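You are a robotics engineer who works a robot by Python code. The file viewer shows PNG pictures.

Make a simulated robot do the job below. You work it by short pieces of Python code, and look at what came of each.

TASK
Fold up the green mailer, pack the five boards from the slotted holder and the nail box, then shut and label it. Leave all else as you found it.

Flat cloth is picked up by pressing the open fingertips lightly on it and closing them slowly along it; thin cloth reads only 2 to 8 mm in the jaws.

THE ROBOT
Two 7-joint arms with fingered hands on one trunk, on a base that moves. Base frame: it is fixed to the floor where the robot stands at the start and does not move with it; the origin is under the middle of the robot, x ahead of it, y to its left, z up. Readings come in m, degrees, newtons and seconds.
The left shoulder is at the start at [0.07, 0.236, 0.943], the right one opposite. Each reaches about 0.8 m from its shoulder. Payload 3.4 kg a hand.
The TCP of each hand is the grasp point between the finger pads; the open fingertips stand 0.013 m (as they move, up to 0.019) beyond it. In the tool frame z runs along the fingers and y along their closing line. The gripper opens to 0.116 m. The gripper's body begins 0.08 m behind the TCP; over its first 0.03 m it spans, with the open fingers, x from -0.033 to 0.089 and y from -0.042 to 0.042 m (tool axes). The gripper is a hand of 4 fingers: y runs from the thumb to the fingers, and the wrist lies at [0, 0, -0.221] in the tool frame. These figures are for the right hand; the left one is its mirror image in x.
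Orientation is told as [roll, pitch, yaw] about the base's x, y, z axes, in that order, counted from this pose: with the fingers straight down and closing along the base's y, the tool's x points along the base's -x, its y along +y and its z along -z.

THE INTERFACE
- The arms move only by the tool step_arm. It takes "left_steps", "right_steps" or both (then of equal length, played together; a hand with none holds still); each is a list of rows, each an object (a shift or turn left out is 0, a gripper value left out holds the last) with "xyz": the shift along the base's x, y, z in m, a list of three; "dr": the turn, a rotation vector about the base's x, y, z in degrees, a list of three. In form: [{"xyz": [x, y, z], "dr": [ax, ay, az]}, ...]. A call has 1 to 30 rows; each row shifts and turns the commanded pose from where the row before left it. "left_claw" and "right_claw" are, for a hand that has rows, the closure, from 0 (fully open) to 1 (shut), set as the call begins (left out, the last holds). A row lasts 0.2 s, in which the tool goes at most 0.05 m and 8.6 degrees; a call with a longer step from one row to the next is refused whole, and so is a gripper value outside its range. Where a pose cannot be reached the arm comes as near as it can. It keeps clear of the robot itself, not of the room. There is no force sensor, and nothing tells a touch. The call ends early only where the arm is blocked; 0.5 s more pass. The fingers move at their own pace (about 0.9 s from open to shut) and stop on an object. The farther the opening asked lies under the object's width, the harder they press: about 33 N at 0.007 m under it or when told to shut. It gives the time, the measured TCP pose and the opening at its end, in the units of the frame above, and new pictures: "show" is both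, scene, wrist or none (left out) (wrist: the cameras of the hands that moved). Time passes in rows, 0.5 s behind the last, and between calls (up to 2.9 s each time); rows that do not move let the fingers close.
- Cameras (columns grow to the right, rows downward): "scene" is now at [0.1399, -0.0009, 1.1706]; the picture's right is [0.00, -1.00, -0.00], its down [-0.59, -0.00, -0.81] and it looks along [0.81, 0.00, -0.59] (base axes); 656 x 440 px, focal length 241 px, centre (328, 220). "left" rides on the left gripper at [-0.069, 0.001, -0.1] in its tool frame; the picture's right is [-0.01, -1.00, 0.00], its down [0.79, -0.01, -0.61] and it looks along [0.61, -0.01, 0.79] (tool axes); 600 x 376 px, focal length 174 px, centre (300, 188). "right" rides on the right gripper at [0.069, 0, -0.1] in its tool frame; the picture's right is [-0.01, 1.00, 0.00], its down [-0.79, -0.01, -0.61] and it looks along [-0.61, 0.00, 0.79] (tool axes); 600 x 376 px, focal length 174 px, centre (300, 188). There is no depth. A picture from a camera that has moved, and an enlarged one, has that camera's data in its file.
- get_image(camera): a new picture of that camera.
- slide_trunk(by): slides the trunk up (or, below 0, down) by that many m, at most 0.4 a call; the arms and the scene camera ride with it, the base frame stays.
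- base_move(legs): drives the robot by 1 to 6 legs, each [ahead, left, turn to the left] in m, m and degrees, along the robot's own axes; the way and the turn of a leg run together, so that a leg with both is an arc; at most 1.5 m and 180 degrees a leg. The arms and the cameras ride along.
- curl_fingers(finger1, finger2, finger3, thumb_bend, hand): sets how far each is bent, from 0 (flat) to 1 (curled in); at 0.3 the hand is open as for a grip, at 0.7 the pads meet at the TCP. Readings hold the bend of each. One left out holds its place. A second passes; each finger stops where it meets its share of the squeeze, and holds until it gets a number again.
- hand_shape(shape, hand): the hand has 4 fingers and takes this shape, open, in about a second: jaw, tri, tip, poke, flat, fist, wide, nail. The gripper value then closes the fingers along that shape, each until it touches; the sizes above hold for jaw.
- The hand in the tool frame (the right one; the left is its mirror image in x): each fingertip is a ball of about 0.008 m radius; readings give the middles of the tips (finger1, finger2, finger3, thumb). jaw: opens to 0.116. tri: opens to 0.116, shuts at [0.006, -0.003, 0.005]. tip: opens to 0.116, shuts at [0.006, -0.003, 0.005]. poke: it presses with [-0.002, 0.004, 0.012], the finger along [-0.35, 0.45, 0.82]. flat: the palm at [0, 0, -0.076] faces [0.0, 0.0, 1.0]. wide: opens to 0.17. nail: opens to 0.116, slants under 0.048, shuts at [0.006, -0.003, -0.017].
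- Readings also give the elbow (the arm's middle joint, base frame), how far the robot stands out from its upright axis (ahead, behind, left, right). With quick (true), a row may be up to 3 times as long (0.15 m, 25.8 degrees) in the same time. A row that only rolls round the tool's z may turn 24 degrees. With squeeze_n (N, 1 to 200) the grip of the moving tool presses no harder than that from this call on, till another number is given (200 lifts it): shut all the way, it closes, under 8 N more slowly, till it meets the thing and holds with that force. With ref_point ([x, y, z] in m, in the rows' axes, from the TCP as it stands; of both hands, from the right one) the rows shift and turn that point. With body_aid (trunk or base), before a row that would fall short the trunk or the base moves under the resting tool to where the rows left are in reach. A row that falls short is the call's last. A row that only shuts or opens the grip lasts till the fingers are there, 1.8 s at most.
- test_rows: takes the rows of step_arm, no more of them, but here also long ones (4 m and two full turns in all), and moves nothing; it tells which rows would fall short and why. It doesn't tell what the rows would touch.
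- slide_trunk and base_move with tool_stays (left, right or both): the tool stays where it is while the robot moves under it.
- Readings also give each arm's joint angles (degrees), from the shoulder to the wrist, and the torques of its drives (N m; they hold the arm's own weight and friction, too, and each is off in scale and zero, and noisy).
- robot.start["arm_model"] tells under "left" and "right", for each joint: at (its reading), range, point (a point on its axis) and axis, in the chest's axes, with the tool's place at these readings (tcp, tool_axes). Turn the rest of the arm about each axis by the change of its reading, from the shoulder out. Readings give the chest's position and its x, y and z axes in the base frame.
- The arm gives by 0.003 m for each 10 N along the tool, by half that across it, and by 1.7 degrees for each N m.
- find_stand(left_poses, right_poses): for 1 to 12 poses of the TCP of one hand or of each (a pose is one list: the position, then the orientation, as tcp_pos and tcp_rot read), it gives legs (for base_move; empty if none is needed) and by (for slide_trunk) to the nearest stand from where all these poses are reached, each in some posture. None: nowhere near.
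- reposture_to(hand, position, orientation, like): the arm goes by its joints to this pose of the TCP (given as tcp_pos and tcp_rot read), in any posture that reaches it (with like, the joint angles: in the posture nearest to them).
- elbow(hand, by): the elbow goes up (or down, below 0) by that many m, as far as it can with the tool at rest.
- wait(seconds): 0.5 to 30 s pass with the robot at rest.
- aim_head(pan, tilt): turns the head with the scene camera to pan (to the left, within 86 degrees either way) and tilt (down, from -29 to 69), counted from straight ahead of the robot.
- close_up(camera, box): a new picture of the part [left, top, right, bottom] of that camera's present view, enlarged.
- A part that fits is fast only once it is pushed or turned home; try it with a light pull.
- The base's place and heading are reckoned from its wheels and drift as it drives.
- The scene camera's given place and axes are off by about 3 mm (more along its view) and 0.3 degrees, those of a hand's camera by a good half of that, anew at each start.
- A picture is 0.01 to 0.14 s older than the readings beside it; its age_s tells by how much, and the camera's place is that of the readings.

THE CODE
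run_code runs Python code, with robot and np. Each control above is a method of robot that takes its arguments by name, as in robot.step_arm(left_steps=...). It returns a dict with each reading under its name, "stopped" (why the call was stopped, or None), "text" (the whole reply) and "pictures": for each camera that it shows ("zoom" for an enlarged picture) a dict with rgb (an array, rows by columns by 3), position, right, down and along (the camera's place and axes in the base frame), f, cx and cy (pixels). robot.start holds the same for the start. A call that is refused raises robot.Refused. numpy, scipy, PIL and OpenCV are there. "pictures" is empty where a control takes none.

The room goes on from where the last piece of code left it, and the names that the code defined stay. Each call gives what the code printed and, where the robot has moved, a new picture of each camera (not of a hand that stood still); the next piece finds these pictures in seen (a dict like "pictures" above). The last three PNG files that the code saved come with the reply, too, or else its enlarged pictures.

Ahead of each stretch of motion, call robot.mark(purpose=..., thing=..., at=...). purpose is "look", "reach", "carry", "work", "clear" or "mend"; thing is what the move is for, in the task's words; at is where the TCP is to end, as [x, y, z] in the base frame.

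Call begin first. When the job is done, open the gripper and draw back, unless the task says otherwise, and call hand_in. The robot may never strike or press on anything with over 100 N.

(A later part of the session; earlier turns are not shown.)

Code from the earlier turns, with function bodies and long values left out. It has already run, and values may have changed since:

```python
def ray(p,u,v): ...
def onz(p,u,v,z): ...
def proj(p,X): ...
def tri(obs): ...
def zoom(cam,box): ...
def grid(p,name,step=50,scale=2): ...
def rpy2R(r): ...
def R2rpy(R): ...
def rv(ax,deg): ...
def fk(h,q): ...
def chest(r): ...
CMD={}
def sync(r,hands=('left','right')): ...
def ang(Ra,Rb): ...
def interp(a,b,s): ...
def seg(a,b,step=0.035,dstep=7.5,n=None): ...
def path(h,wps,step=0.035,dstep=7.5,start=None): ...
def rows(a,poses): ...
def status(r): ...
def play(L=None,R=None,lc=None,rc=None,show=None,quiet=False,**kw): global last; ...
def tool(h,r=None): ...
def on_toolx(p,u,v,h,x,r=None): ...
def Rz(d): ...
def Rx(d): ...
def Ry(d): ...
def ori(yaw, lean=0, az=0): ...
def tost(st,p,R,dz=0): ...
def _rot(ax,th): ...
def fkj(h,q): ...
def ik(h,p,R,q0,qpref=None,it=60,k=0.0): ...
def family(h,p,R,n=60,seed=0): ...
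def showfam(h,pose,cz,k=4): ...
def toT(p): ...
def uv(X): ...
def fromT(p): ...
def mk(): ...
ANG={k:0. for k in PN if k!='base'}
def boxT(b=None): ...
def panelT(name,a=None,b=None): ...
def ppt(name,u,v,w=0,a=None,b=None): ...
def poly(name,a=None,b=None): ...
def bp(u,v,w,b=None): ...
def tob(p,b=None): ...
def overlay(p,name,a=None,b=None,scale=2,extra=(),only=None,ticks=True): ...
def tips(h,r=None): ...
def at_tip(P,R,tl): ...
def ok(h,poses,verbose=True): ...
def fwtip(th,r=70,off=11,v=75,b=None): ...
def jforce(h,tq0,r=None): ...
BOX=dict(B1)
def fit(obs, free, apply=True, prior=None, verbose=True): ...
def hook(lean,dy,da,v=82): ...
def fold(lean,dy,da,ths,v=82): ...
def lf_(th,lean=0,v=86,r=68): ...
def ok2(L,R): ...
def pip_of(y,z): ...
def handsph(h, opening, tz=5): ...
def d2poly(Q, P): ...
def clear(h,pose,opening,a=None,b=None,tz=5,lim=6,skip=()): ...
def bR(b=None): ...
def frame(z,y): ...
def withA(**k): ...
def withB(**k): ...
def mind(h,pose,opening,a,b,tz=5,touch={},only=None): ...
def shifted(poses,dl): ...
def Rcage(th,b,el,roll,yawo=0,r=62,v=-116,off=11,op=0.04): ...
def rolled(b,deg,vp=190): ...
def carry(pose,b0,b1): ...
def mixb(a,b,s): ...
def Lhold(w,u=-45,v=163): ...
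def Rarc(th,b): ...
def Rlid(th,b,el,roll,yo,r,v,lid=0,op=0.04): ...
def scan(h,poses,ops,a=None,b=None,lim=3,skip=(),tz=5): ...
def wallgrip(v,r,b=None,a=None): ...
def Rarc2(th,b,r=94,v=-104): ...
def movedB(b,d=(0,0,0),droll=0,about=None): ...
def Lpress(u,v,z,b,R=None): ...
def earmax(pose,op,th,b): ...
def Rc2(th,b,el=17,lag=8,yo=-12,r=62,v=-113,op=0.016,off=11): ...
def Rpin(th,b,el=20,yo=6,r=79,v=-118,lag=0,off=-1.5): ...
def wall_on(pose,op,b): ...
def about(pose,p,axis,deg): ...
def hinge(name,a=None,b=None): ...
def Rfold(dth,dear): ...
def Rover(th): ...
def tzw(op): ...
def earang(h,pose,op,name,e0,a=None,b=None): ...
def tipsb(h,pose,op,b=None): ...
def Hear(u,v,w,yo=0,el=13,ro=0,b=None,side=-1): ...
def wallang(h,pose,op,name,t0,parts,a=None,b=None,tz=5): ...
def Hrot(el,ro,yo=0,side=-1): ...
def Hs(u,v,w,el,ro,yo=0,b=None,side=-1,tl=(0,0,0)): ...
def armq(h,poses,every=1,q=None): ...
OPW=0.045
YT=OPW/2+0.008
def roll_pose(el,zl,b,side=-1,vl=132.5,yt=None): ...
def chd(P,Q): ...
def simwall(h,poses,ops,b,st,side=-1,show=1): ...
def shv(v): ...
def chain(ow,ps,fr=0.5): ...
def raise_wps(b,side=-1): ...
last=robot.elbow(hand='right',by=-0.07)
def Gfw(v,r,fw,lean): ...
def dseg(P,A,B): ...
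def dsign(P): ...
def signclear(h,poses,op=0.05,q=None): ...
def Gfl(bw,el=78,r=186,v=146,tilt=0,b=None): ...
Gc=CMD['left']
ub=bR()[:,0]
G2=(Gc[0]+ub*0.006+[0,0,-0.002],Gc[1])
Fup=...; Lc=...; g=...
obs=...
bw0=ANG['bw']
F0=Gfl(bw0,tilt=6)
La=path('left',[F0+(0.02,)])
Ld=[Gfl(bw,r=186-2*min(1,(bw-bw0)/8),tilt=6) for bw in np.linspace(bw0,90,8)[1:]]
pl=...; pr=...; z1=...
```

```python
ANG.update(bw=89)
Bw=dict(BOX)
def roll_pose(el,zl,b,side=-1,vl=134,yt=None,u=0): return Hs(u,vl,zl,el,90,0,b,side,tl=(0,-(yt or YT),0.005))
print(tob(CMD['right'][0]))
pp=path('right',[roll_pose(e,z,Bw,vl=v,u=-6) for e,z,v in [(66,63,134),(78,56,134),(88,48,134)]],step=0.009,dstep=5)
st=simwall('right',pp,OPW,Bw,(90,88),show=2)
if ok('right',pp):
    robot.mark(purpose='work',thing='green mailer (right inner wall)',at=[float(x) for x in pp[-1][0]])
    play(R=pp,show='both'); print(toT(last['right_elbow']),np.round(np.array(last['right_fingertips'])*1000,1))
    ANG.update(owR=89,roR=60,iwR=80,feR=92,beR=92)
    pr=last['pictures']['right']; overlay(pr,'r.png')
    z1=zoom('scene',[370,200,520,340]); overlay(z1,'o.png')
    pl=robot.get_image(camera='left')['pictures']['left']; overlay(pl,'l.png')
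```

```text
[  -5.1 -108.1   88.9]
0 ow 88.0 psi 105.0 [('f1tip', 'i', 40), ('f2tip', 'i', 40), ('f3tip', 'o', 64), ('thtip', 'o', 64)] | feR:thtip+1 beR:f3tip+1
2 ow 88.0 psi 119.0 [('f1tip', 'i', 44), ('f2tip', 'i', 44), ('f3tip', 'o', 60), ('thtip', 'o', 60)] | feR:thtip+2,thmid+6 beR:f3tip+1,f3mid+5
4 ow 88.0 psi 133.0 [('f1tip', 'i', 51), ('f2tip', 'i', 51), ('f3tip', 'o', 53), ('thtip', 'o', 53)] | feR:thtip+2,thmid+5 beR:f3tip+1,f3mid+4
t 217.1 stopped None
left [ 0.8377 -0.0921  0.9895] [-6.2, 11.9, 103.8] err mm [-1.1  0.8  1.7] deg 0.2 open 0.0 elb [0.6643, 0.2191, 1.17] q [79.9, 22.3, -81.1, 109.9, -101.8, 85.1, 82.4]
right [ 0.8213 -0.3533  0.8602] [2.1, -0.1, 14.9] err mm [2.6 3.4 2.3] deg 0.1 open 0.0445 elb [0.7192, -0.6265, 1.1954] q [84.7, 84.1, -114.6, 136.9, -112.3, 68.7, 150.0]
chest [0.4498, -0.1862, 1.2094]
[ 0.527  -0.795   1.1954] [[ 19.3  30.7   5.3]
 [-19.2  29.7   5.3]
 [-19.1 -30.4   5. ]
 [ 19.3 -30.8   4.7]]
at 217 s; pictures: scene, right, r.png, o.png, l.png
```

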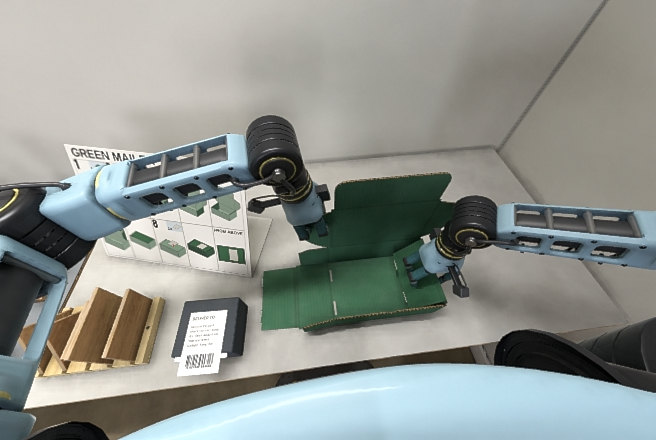

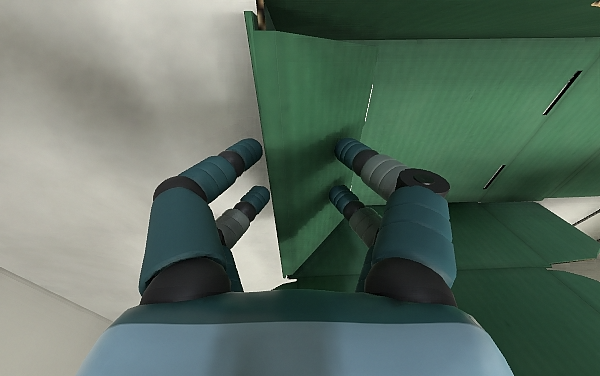

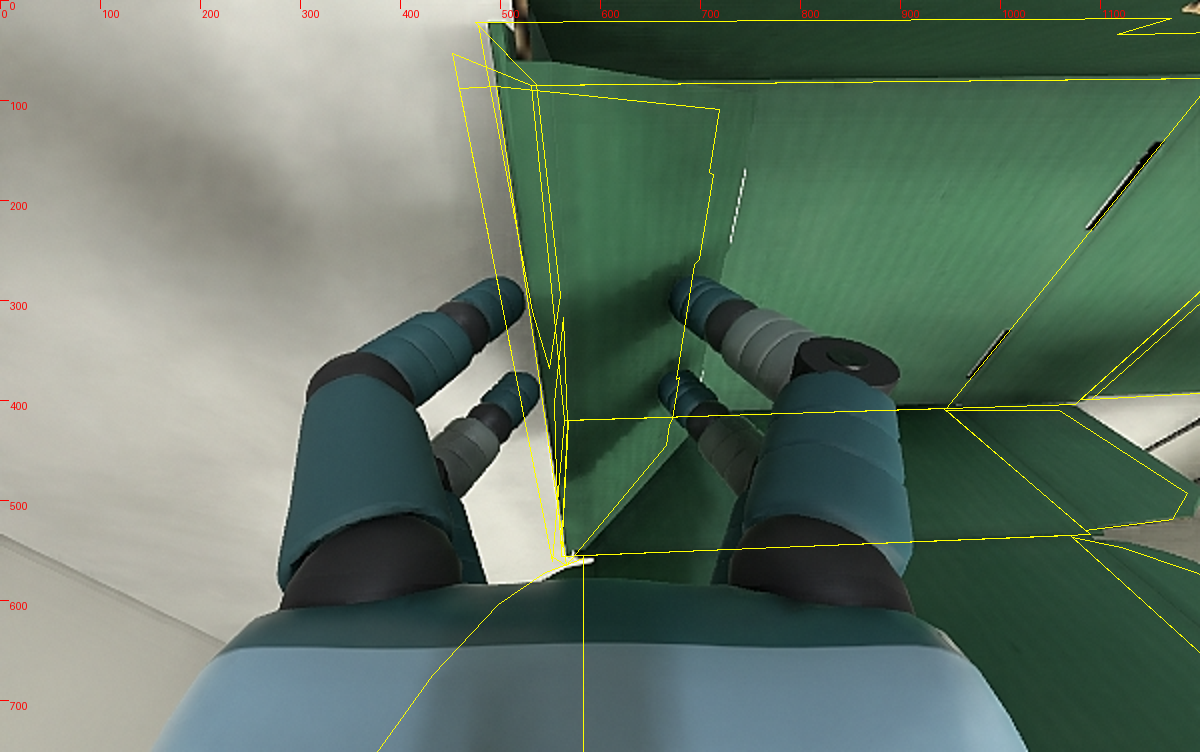

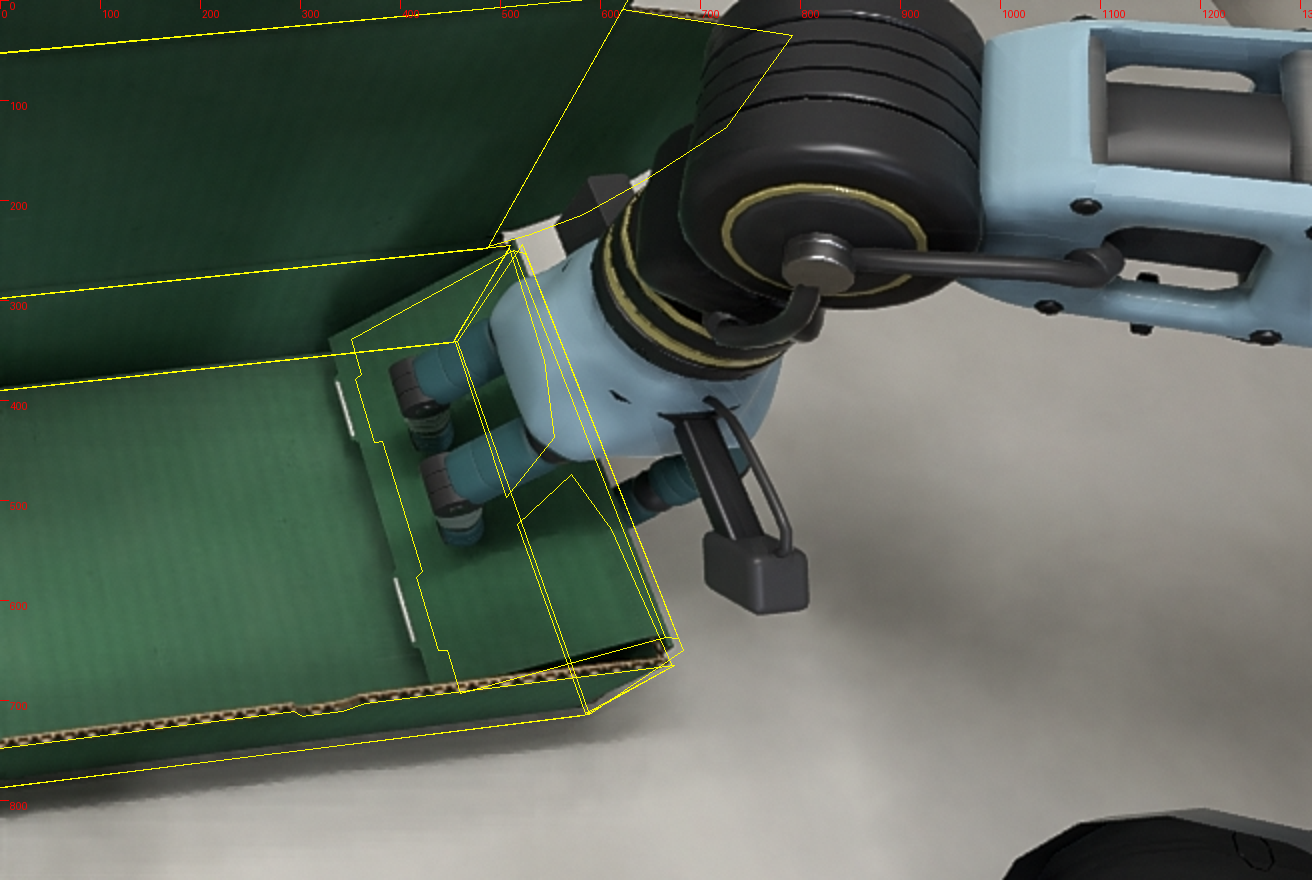

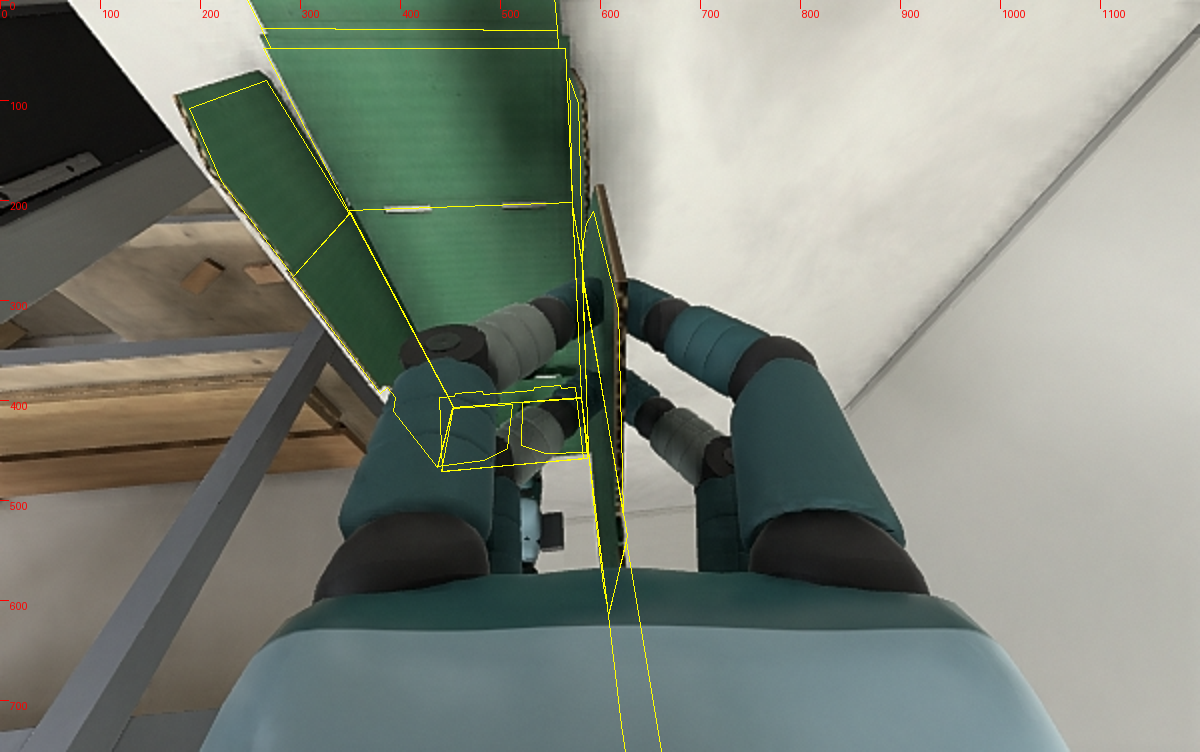

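```python
P1=roll_pose(90,39,Bw,vl=135,u=-6)
P2=(bp(-6,-118,43,Bw),P1[1])
Ra=seg(CMD['right'],P1,n=2); Rb=seg(P1,P2,n=3)+[P2]*3
if ok('right',Ra+Rb):
    play(R=Ra,quiet=True)
    play(R=Rb,rc=1.0,show='both'); print(np.round(np.array(last['right_fingertips'])*1000,1))
    print(last['text'])
    ANG.update(owR=90,roR=85,iwR=90,feR=90,beR=90)
    pr=last['pictures']['right']; overlay(pr,'r.png')
    z1=zoom('scene',[380,220,480,320]); overlay(z1,'o.png'); grid(z1,'g.png',step=1000)
```

```text
t 220.6 stopped None
left [ 0.8383 -0.0908  0.9885] [-6.3, 11.9, 104.0] err mm [-0.5  2.1  0.7] deg 0.4 open 0.0 elb [0.6625, 0.2157, 1.1657] q [79.8, 22.6, -81.1, 110.1, -101.8, 85.1, 82.4]
right [ 0.8226 -0.3707  0.8483] [0.0, 0.3, 14.8] err mm [ 0.2 -0.1  1.5] deg 0.3 open 0.0071 elb [0.7171, -0.6269, 1.1919] q [83.0, 84.9, -115.2, 135.4, -114.4, 68.6, 148.8]
chest [0.451, -0.1865, 1.2104]
[[ 19.5  20.7   2.4]
 [-18.7  19.7   2.3]
 [-19.    0.8   0.5]
 [ 18.9   2.    1. ]]
time: 220.6
left_tcp_pos: [0.8383, -0.0908, 0.9885]
left_tcp_rot: [-6.3, 11.9, 104.0]
left_opening: 0.0
left_shape: jaw
left_bend: [0.71, 0.71, 0.71, 0.73]
left_fingertips: [[-0.0188, 0.0064, 0.0039], [0.0189, 0.006, 0.0039], [0.0199, -0.0061, 0.0041], [-0.0188, -0.0065, 0.0037]]
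left_joint angles: [79.8, 22.6, -81.1, 110.1, -101.8, 85.1, 82.4]
left_joint torques: [11.21, -2.2, 4.78, 2.6, 0.22, -0.61, -0.06]
left_elbow: [0.6625, 0.2157, 1.1657]
right_tcp_pos: [0.8226, -0.3707, 0.8483]
right_tcp_rot: [0.0, 0.3, 14.8]
right_opening: 0.0071
right_shape: wide
right_bend: [0.61, 0.62, 0.74, 0.72]
right_fingertips: [[0.0195, 0.0207, 0.0024], [-0.0187, 0.0197, 0.0023], [-0.019, 0.0008, 0.0005], [0.0189, 0.002, 0.001]]
right_joint angles: [83.0, 84.9, -115.2, 135.4, -114.4, 68.6, 148.8]
right_joint torques: [6.62, -0.7, 5.64, 3.29, 0.33, -1.2, -0.09]
right_elbow: [0.7171, -0.6269, 1.1919]
right joints allow a turn about the tool's z of: [20.0, -320.0]
trunk travel left (down, up): [-0.719, 0.221]
robot x, y, heading: [0.4477, -0.1857, 18.3]
stands out: [0.448, 0.263, 0.371, 0.574]
chest position: [0.451, -0.1865, 1.2104]
chest axes: [[0.9494, 0.3141, -0.0018], [-0.3141, 0.9494, 0.0012], [0.0021, -0.0006, 1.0]]
head pan, tilt: [-10.0, 55.0]
at 221 s; pictures: scene, right, r.png, o.png, g.png
```

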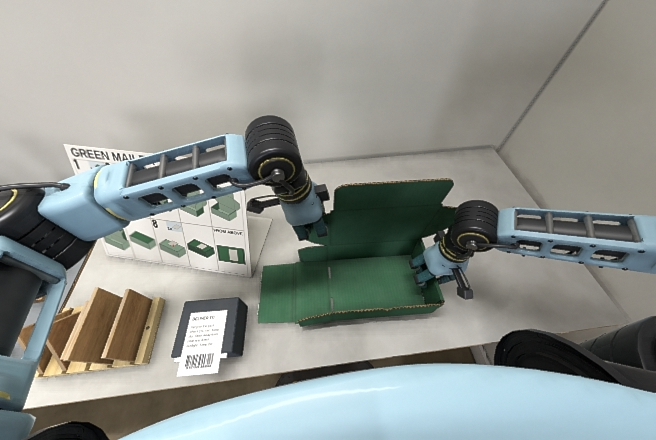

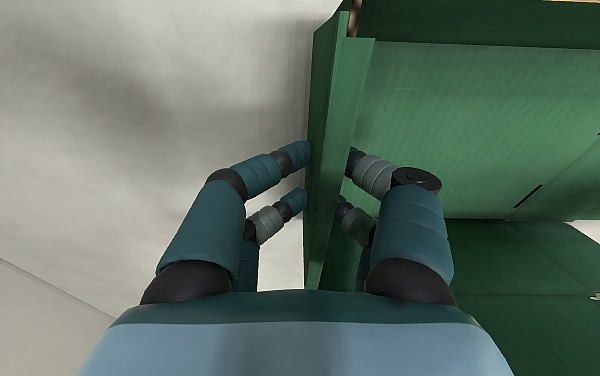

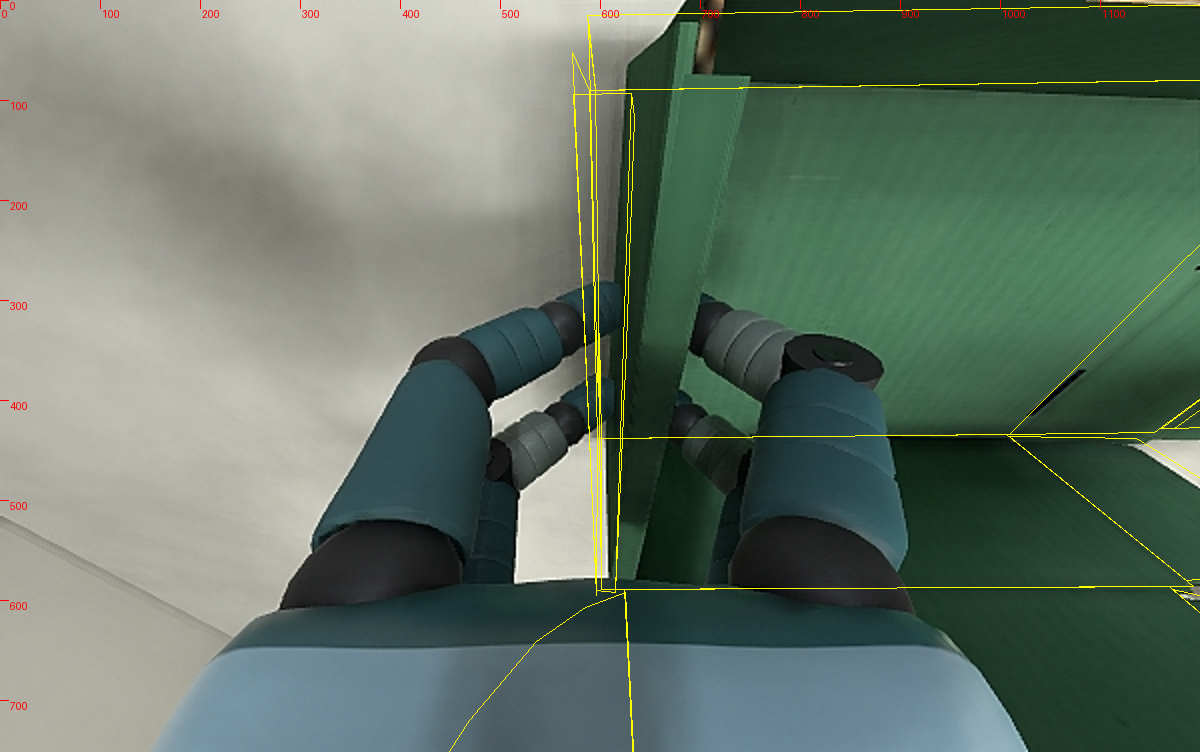

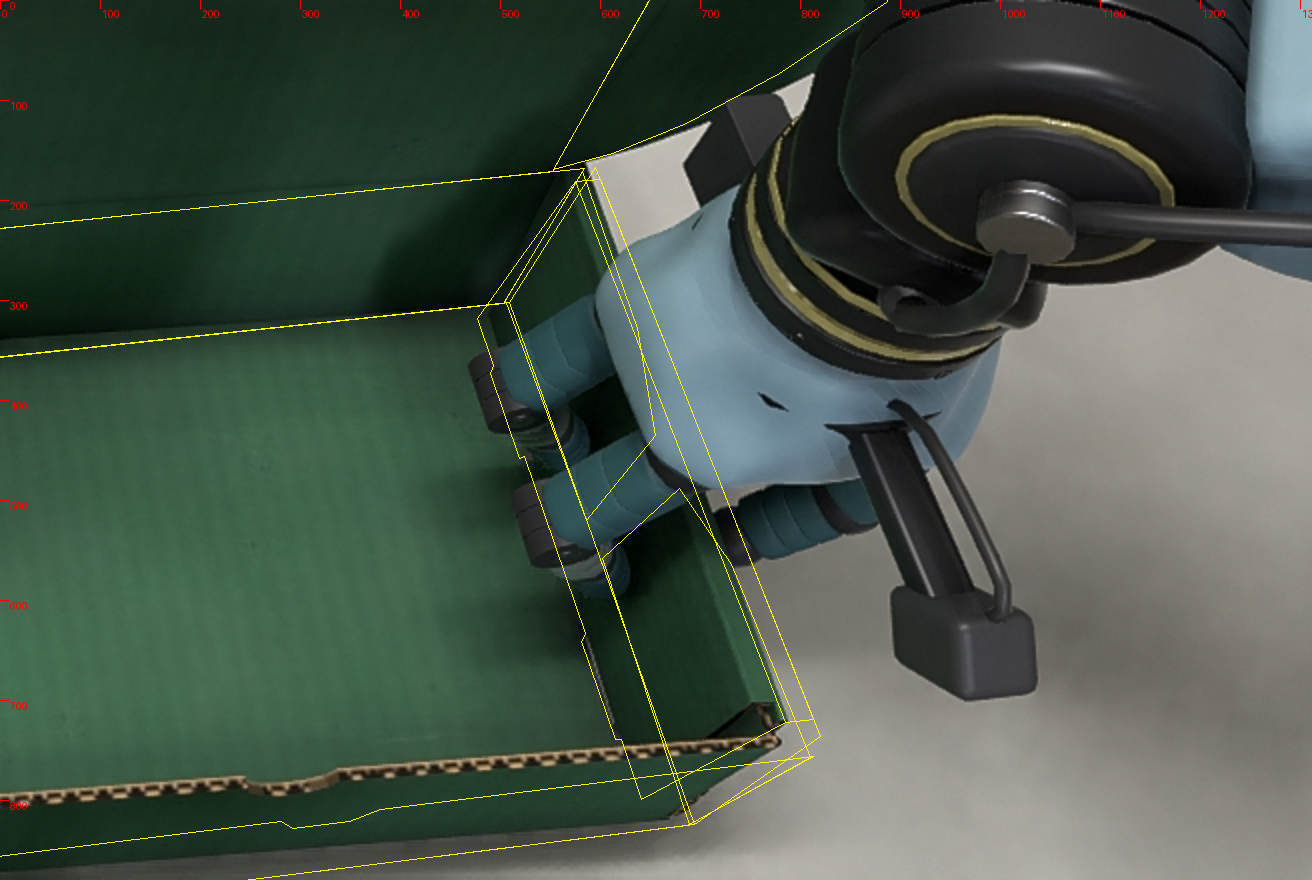

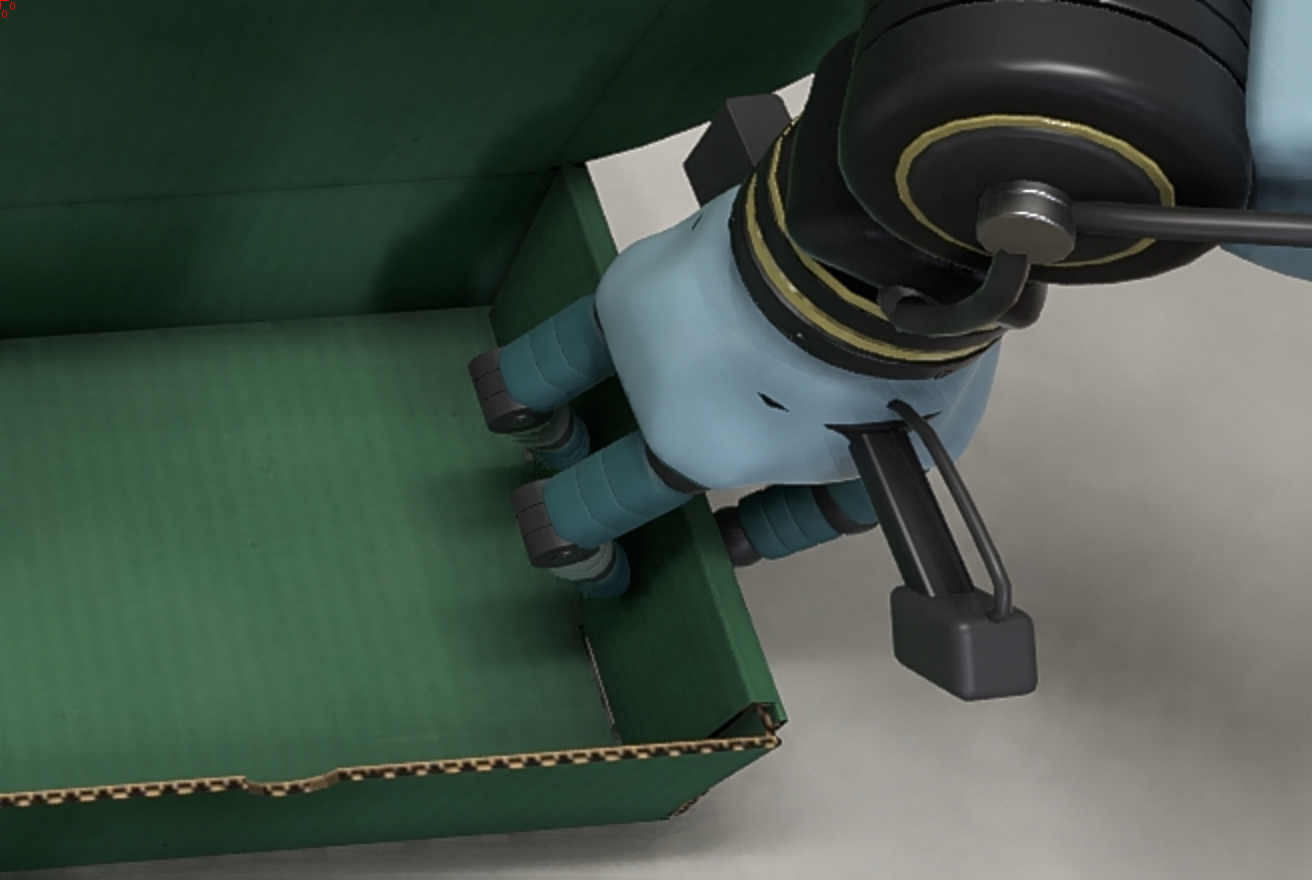

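```python
print([k for k in last.keys()])
z1=zoom('scene',[408,275,448,312]); grid(z1,'a.png',step=1000)
z2=zoom('right',[300,0,420,110]); grid(z2,'b.png',step=1000)
z3=zoom('left',[220,150,320,250]); grid(z3,'c.png',step=1000)
```

```text
['stopped', 'text', 'time', 'left_tcp_pos', 'left_tcp_rot', 'left_opening', 'left_shape', 'left_bend', 'left_fingertips', 'left_joint angles', 'left_joint torques', 'left_elbow', 'right_tcp_pos', 'right_tcp_rot', 'right_opening', 'right_shape', 'right_bend', 'right_fingertips', 'right_joint angles', 'right_joint torques', 'right_elbow', "right joints allow a turn about the tool's z of", 'trunk travel left (down, up)', 'robot x, y, heading', 'stands out', 'chest position', 'chest axes', 'head pan, tilt', 'pictures']
at 221 s; pictures: a.png, b.png, c.png
```

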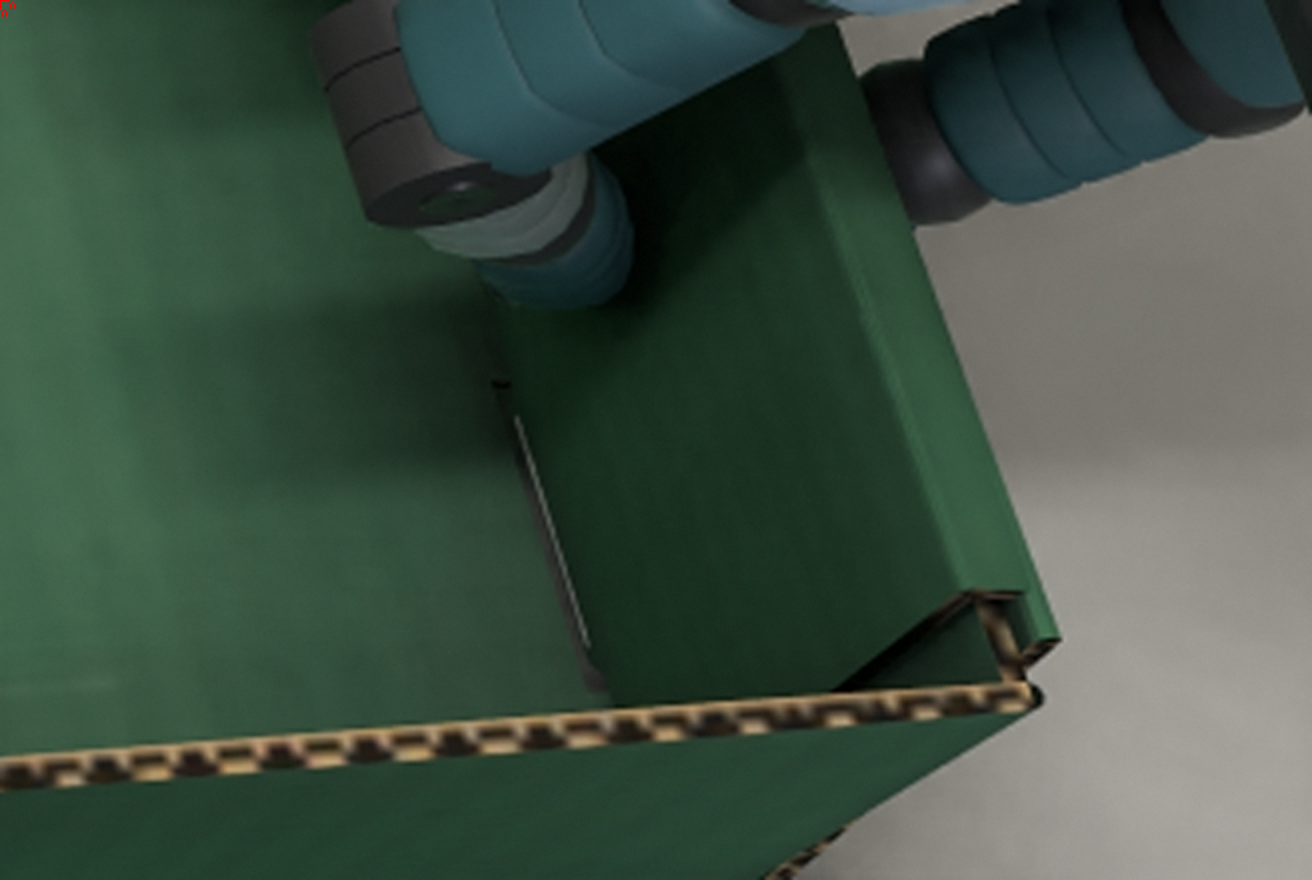

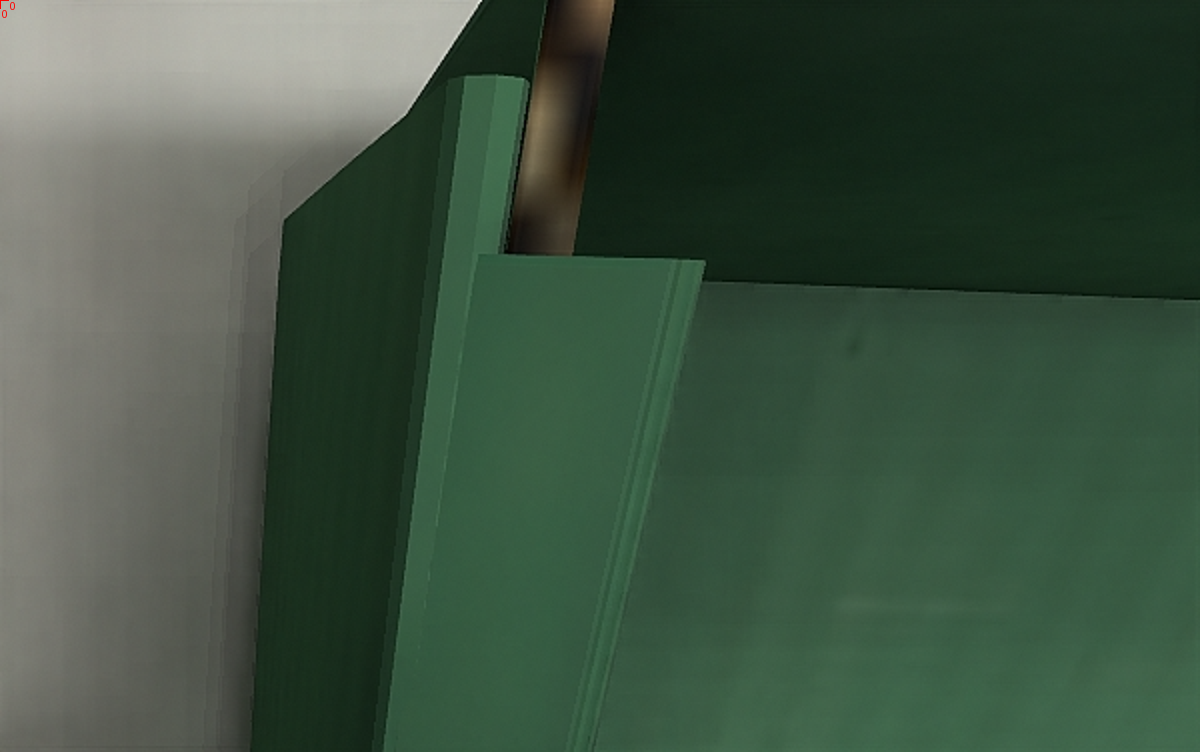

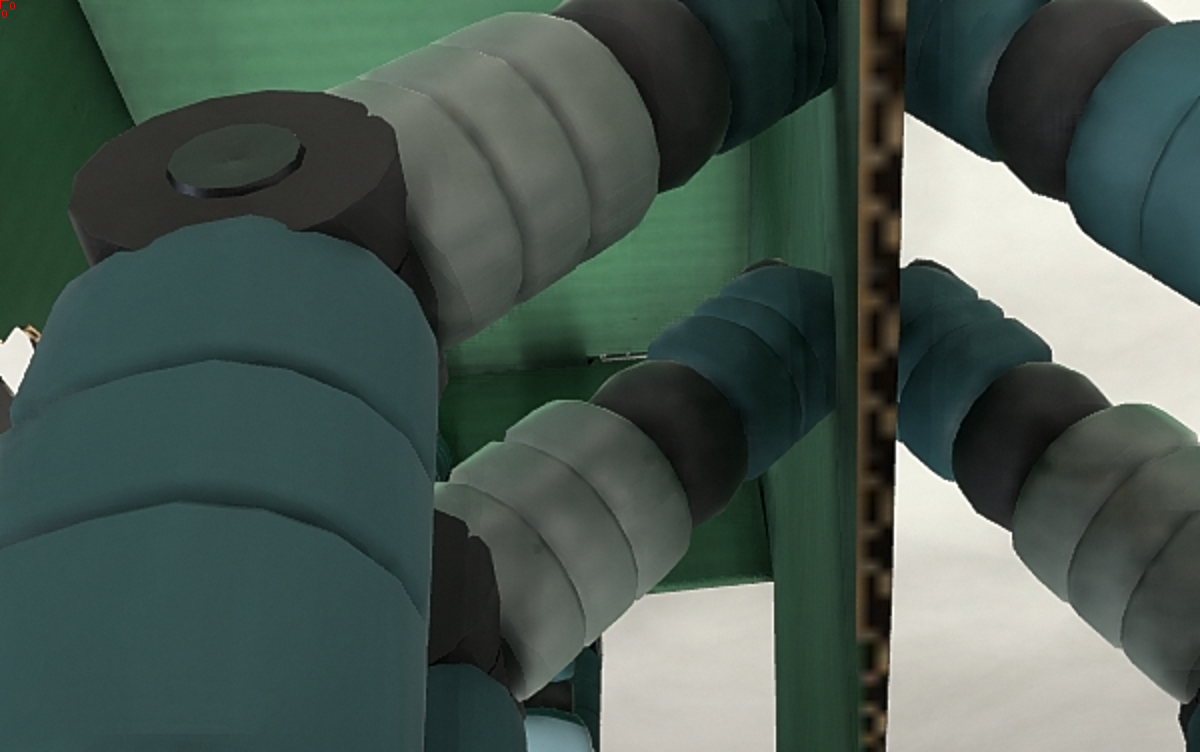

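```python
Pc=CMD['right']; vb=bR()[:,1]
Pd=(Pc[0]+[0,0,-0.006],Pc[1]); Pe=(Pc[0]+vb*0.009,Pc[1])
robot.mark(purpose='work',thing='green mailer (right inner wall, tabs pressed home)',at=[float(x) for x in Pd[0]])
tqr=last['right_joint torques']
play(R=seg(Pc,Pd,n=2)+[Pd]); print(jforce('right',tqr),np.round(np.array(last['right_fingertips'])*1000,1))
z1=zoom('scene',[408,275,448,312]); grid(z1,'a.png',step=1000)
play(R=[Pd]+seg(Pd,Pe,n=2),rc=1-0.04/0.17,show='both')
z2=zoom('scene',[380,220,480,320]); grid(z2,'b.png',step=1000)
z3=zoom('scene',[408,275,448,312]); grid(z3,'c.png',step=1000)
print(np.round(np.array(last['right_fingertips'])*1000,1))
```

```text
t 221.6 stopped None
left [ 0.8383 -0.0911  0.9888] [-6.3, 11.9, 103.7] err mm [-0.5  1.8  1. ] deg 0.2 open 0.0 elb [0.6644, 0.2165, 1.1678] q [79.8, 22.5, -81.2, 109.9, -101.8, 85.1, 82.3]
right [ 0.8231 -0.3703  0.8424] [0.2, -0.3, 14.8] err mm [0.7 0.3 1.6] deg 0.4 open 0.0062 elb [0.7216, -0.6268, 1.1899] q [82.4, 84.6, -115.5, 135.0, -115.4, 67.7, 149.1]
chest [0.4485, -0.1866, 1.2094]
[ 1.0459  0.541  -7.347 ] [[ 18.9  21.6   2.9]
 [-18.7  19.7   2.3]
 [-18.6   0.9   2. ]
 [ 18.6   3.1   0.8]]
t 224.0 stopped None
left [ 0.8374 -0.091   0.9902] [-6.2, 11.8, 104.0] err mm [-1.4  1.9  2.4] deg 0.4 open 0.0 elb [0.6644, 0.2165, 1.1678] q [79.9, 22.4, -81.2, 110.0, -101.8, 85.1, 82.4]
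right [ 0.8207 -0.3597  0.8486] [-0.1, 0.2, 14.9] err mm [0.7 2.2 1.8] deg 0.2 open 0.0401 elb [0.7276, -0.6246, 1.1932] q [82.5, 82.9, -114.8, 135.7, -114.9, 68.9, 151.2]
chest [0.4505, -0.1861, 1.2109]
[[ 19.   27.5   4.7]
 [-18.7  28.    6. ]
 [-19.  -28.3   5.4]
 [ 19.2 -28.    4.3]]
at 224 s; pictures: scene, right, a.png, b.png, c.png
```

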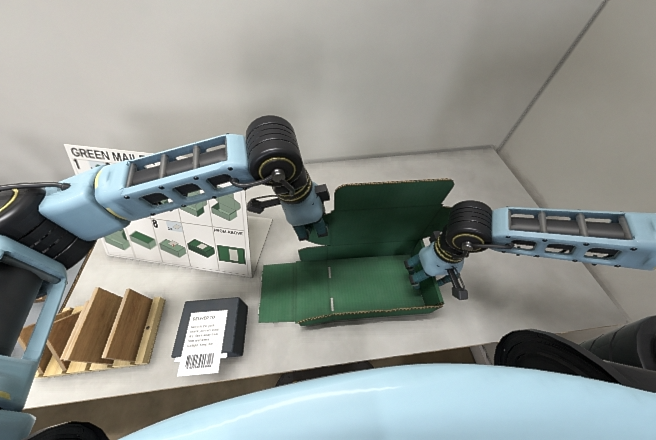

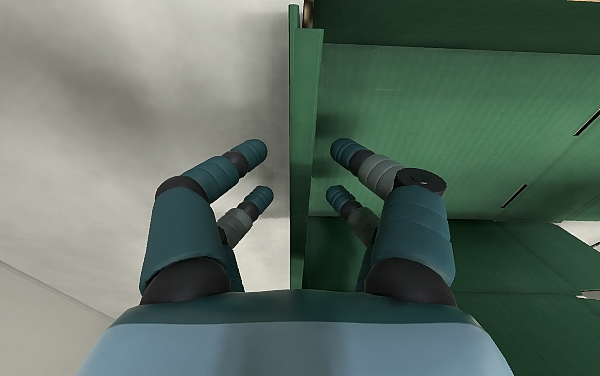

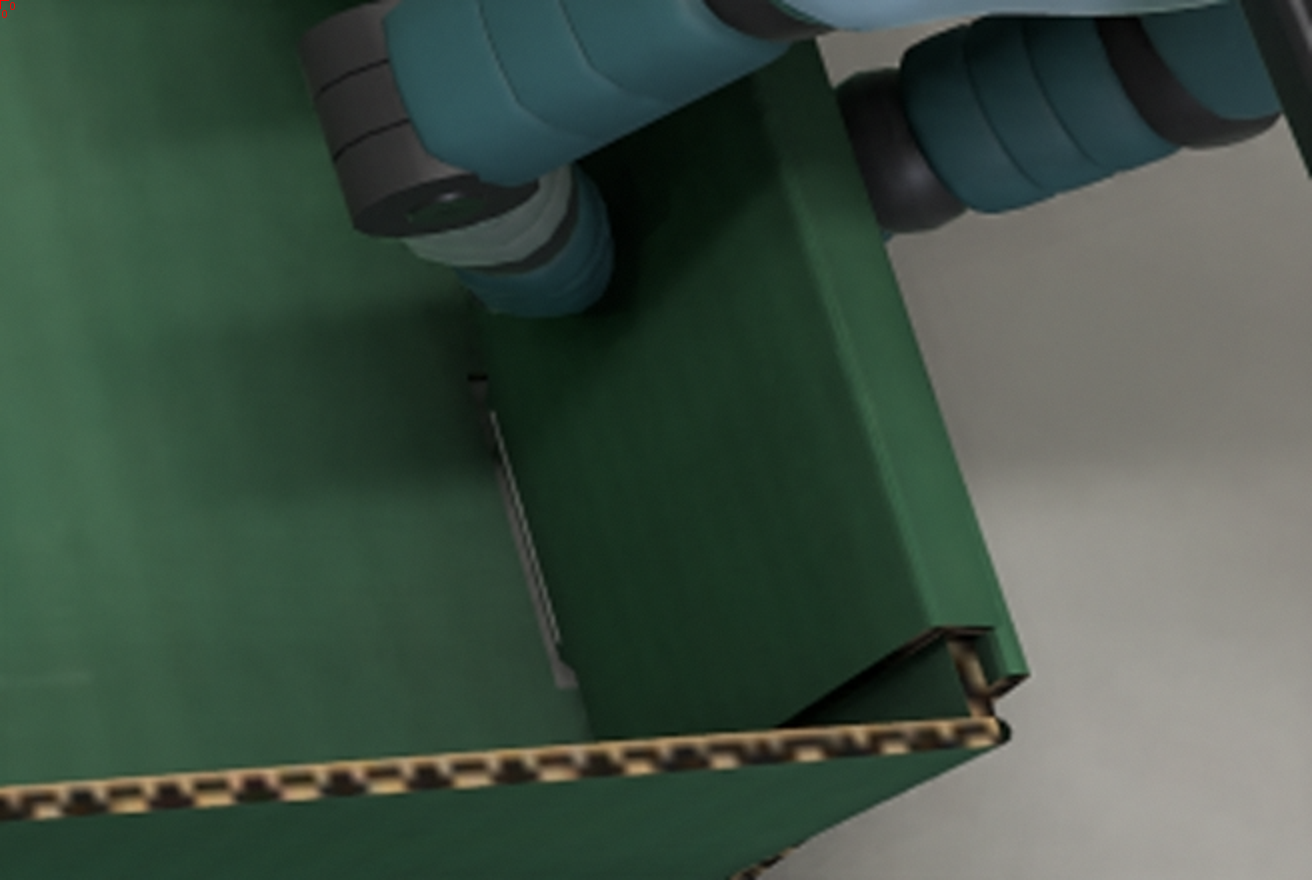

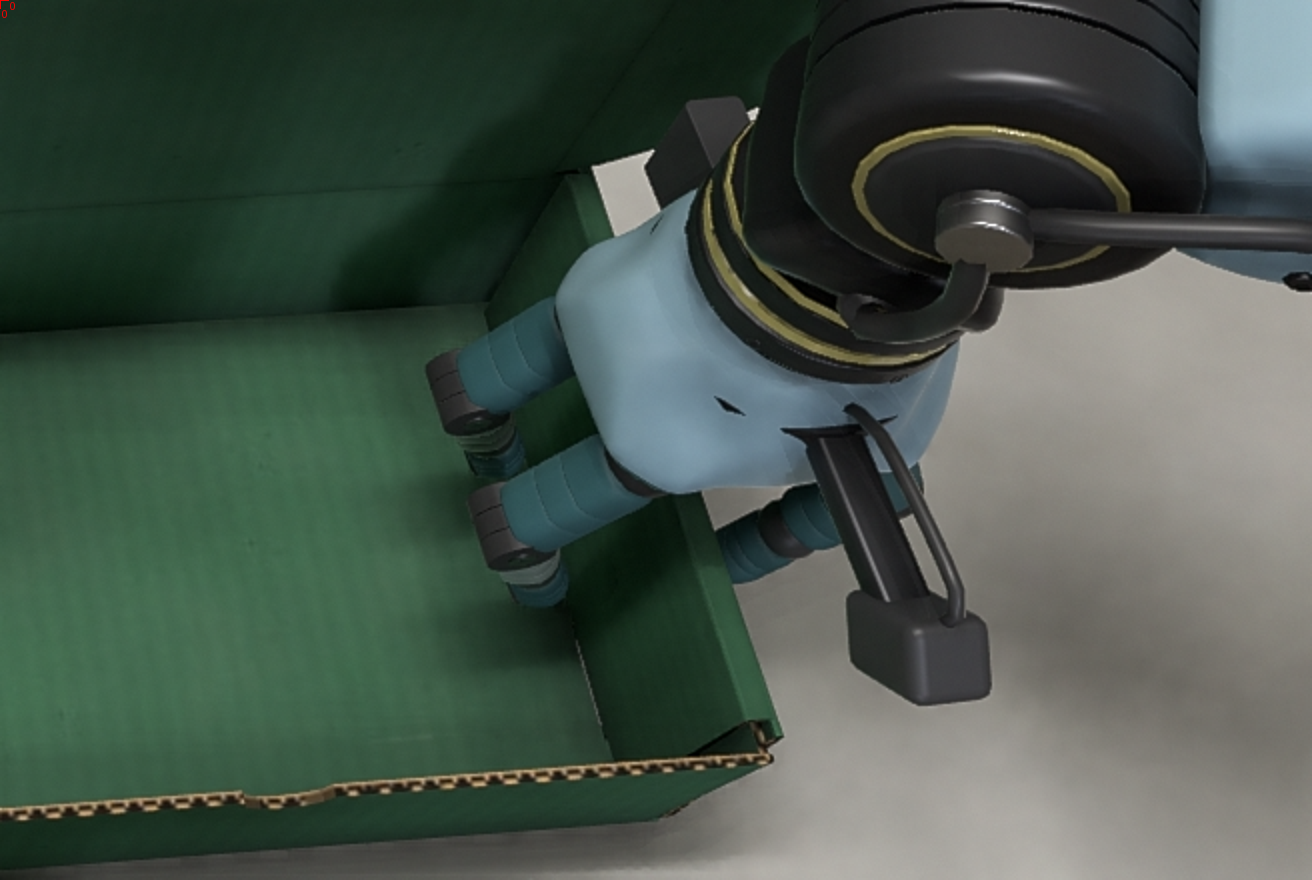

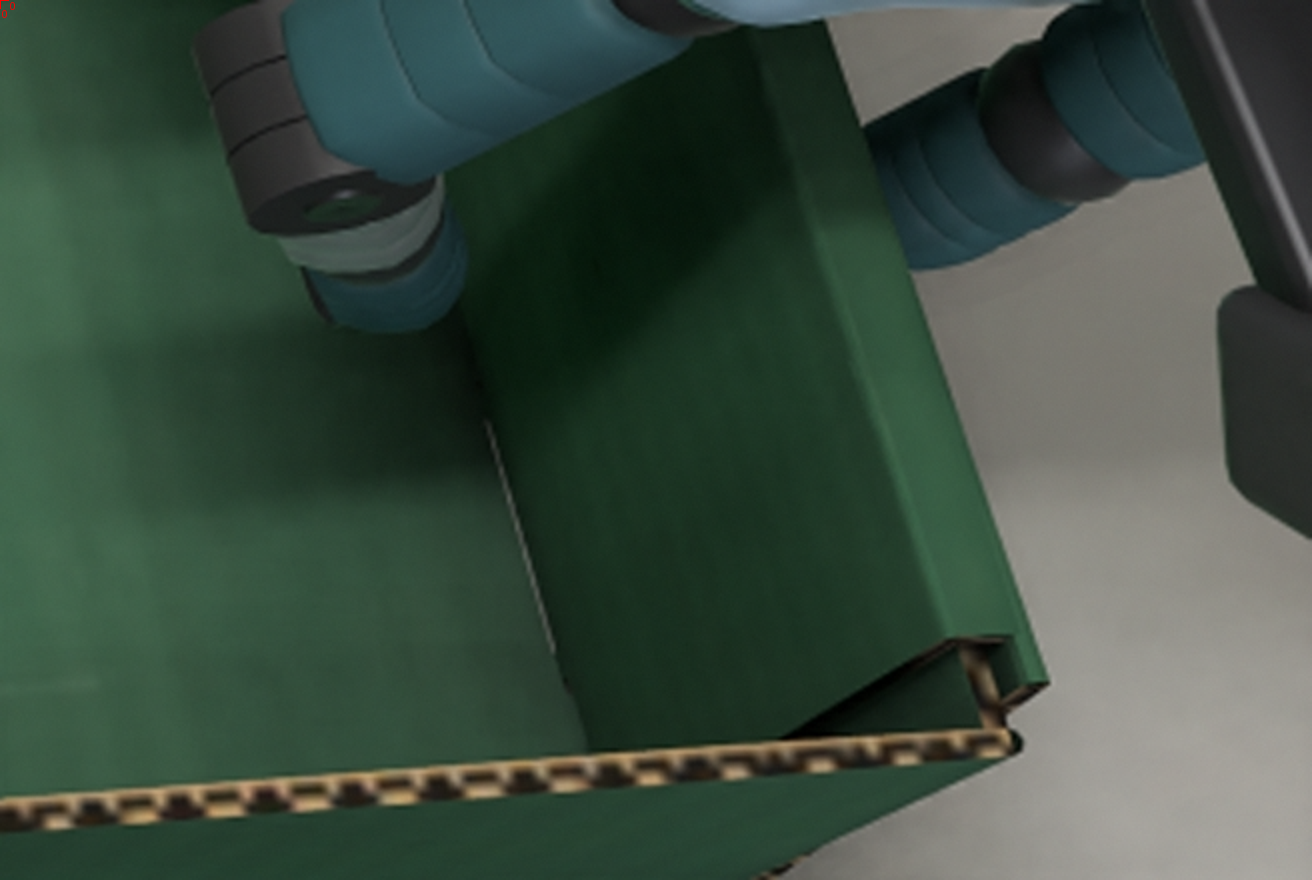

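```python
Pc=CMD['right']
def atz(P,z): return (np.r_[P[0][:2],z],P[1])
Pc=(Pc[0]+vb*0.002,Pc[1])
Ra=[Pc]+seg(Pc,atz(Pc,0.8038+0.016),n=3)+seg(atz(Pc,0.8038+0.016),atz(Pc,0.8038+0.003),n=4)
if ok('right',Ra):
    tqr=last['right_joint torques']
    play(R=Ra,rc=0.0,show='both'); print(jforce('right',tqr),np.round(np.array(last['right_fingertips'])*1000,1))
    z2=zoom('scene',[380,220,480,320]); grid(z2,'b.png',step=1000)
    z3=zoom('scene',[408,275,448,312]); grid(z3,'c.png',step=1000)
```

```text
t 225.9 stopped None
left [ 0.8375 -0.0913  0.9902] [-6.2, 12.0, 103.9] err mm [-1.3  1.6  2.4] deg 0.3 open 0.0001 elb [0.6637, 0.2149, 1.1711] q [79.6, 22.4, -81.5, 109.9, -102.2, 84.8, 82.4]
right [ 0.8199 -0.3584  0.8065] [0.0, 0.2, 15.0] err mm [ 0.4  1.5 -0.3] deg 0.2 open 0.1674 elb [0.7446, -0.6166, 1.1798] q [78.1, 77.6, -118.4, 130.3, -120.4, 62.5, 154.3]
chest [0.4498, -0.1853, 1.2129]
[-0.7607 -3.1443  1.8956] [[ 18.5  93.9 -13.5]
 [-19.4  93.8 -12.6]
 [-19.2 -94.  -13.1]
 [ 19.4 -92.  -11.4]]
at 226 s; pictures: scene, right, b.png, c.png
```

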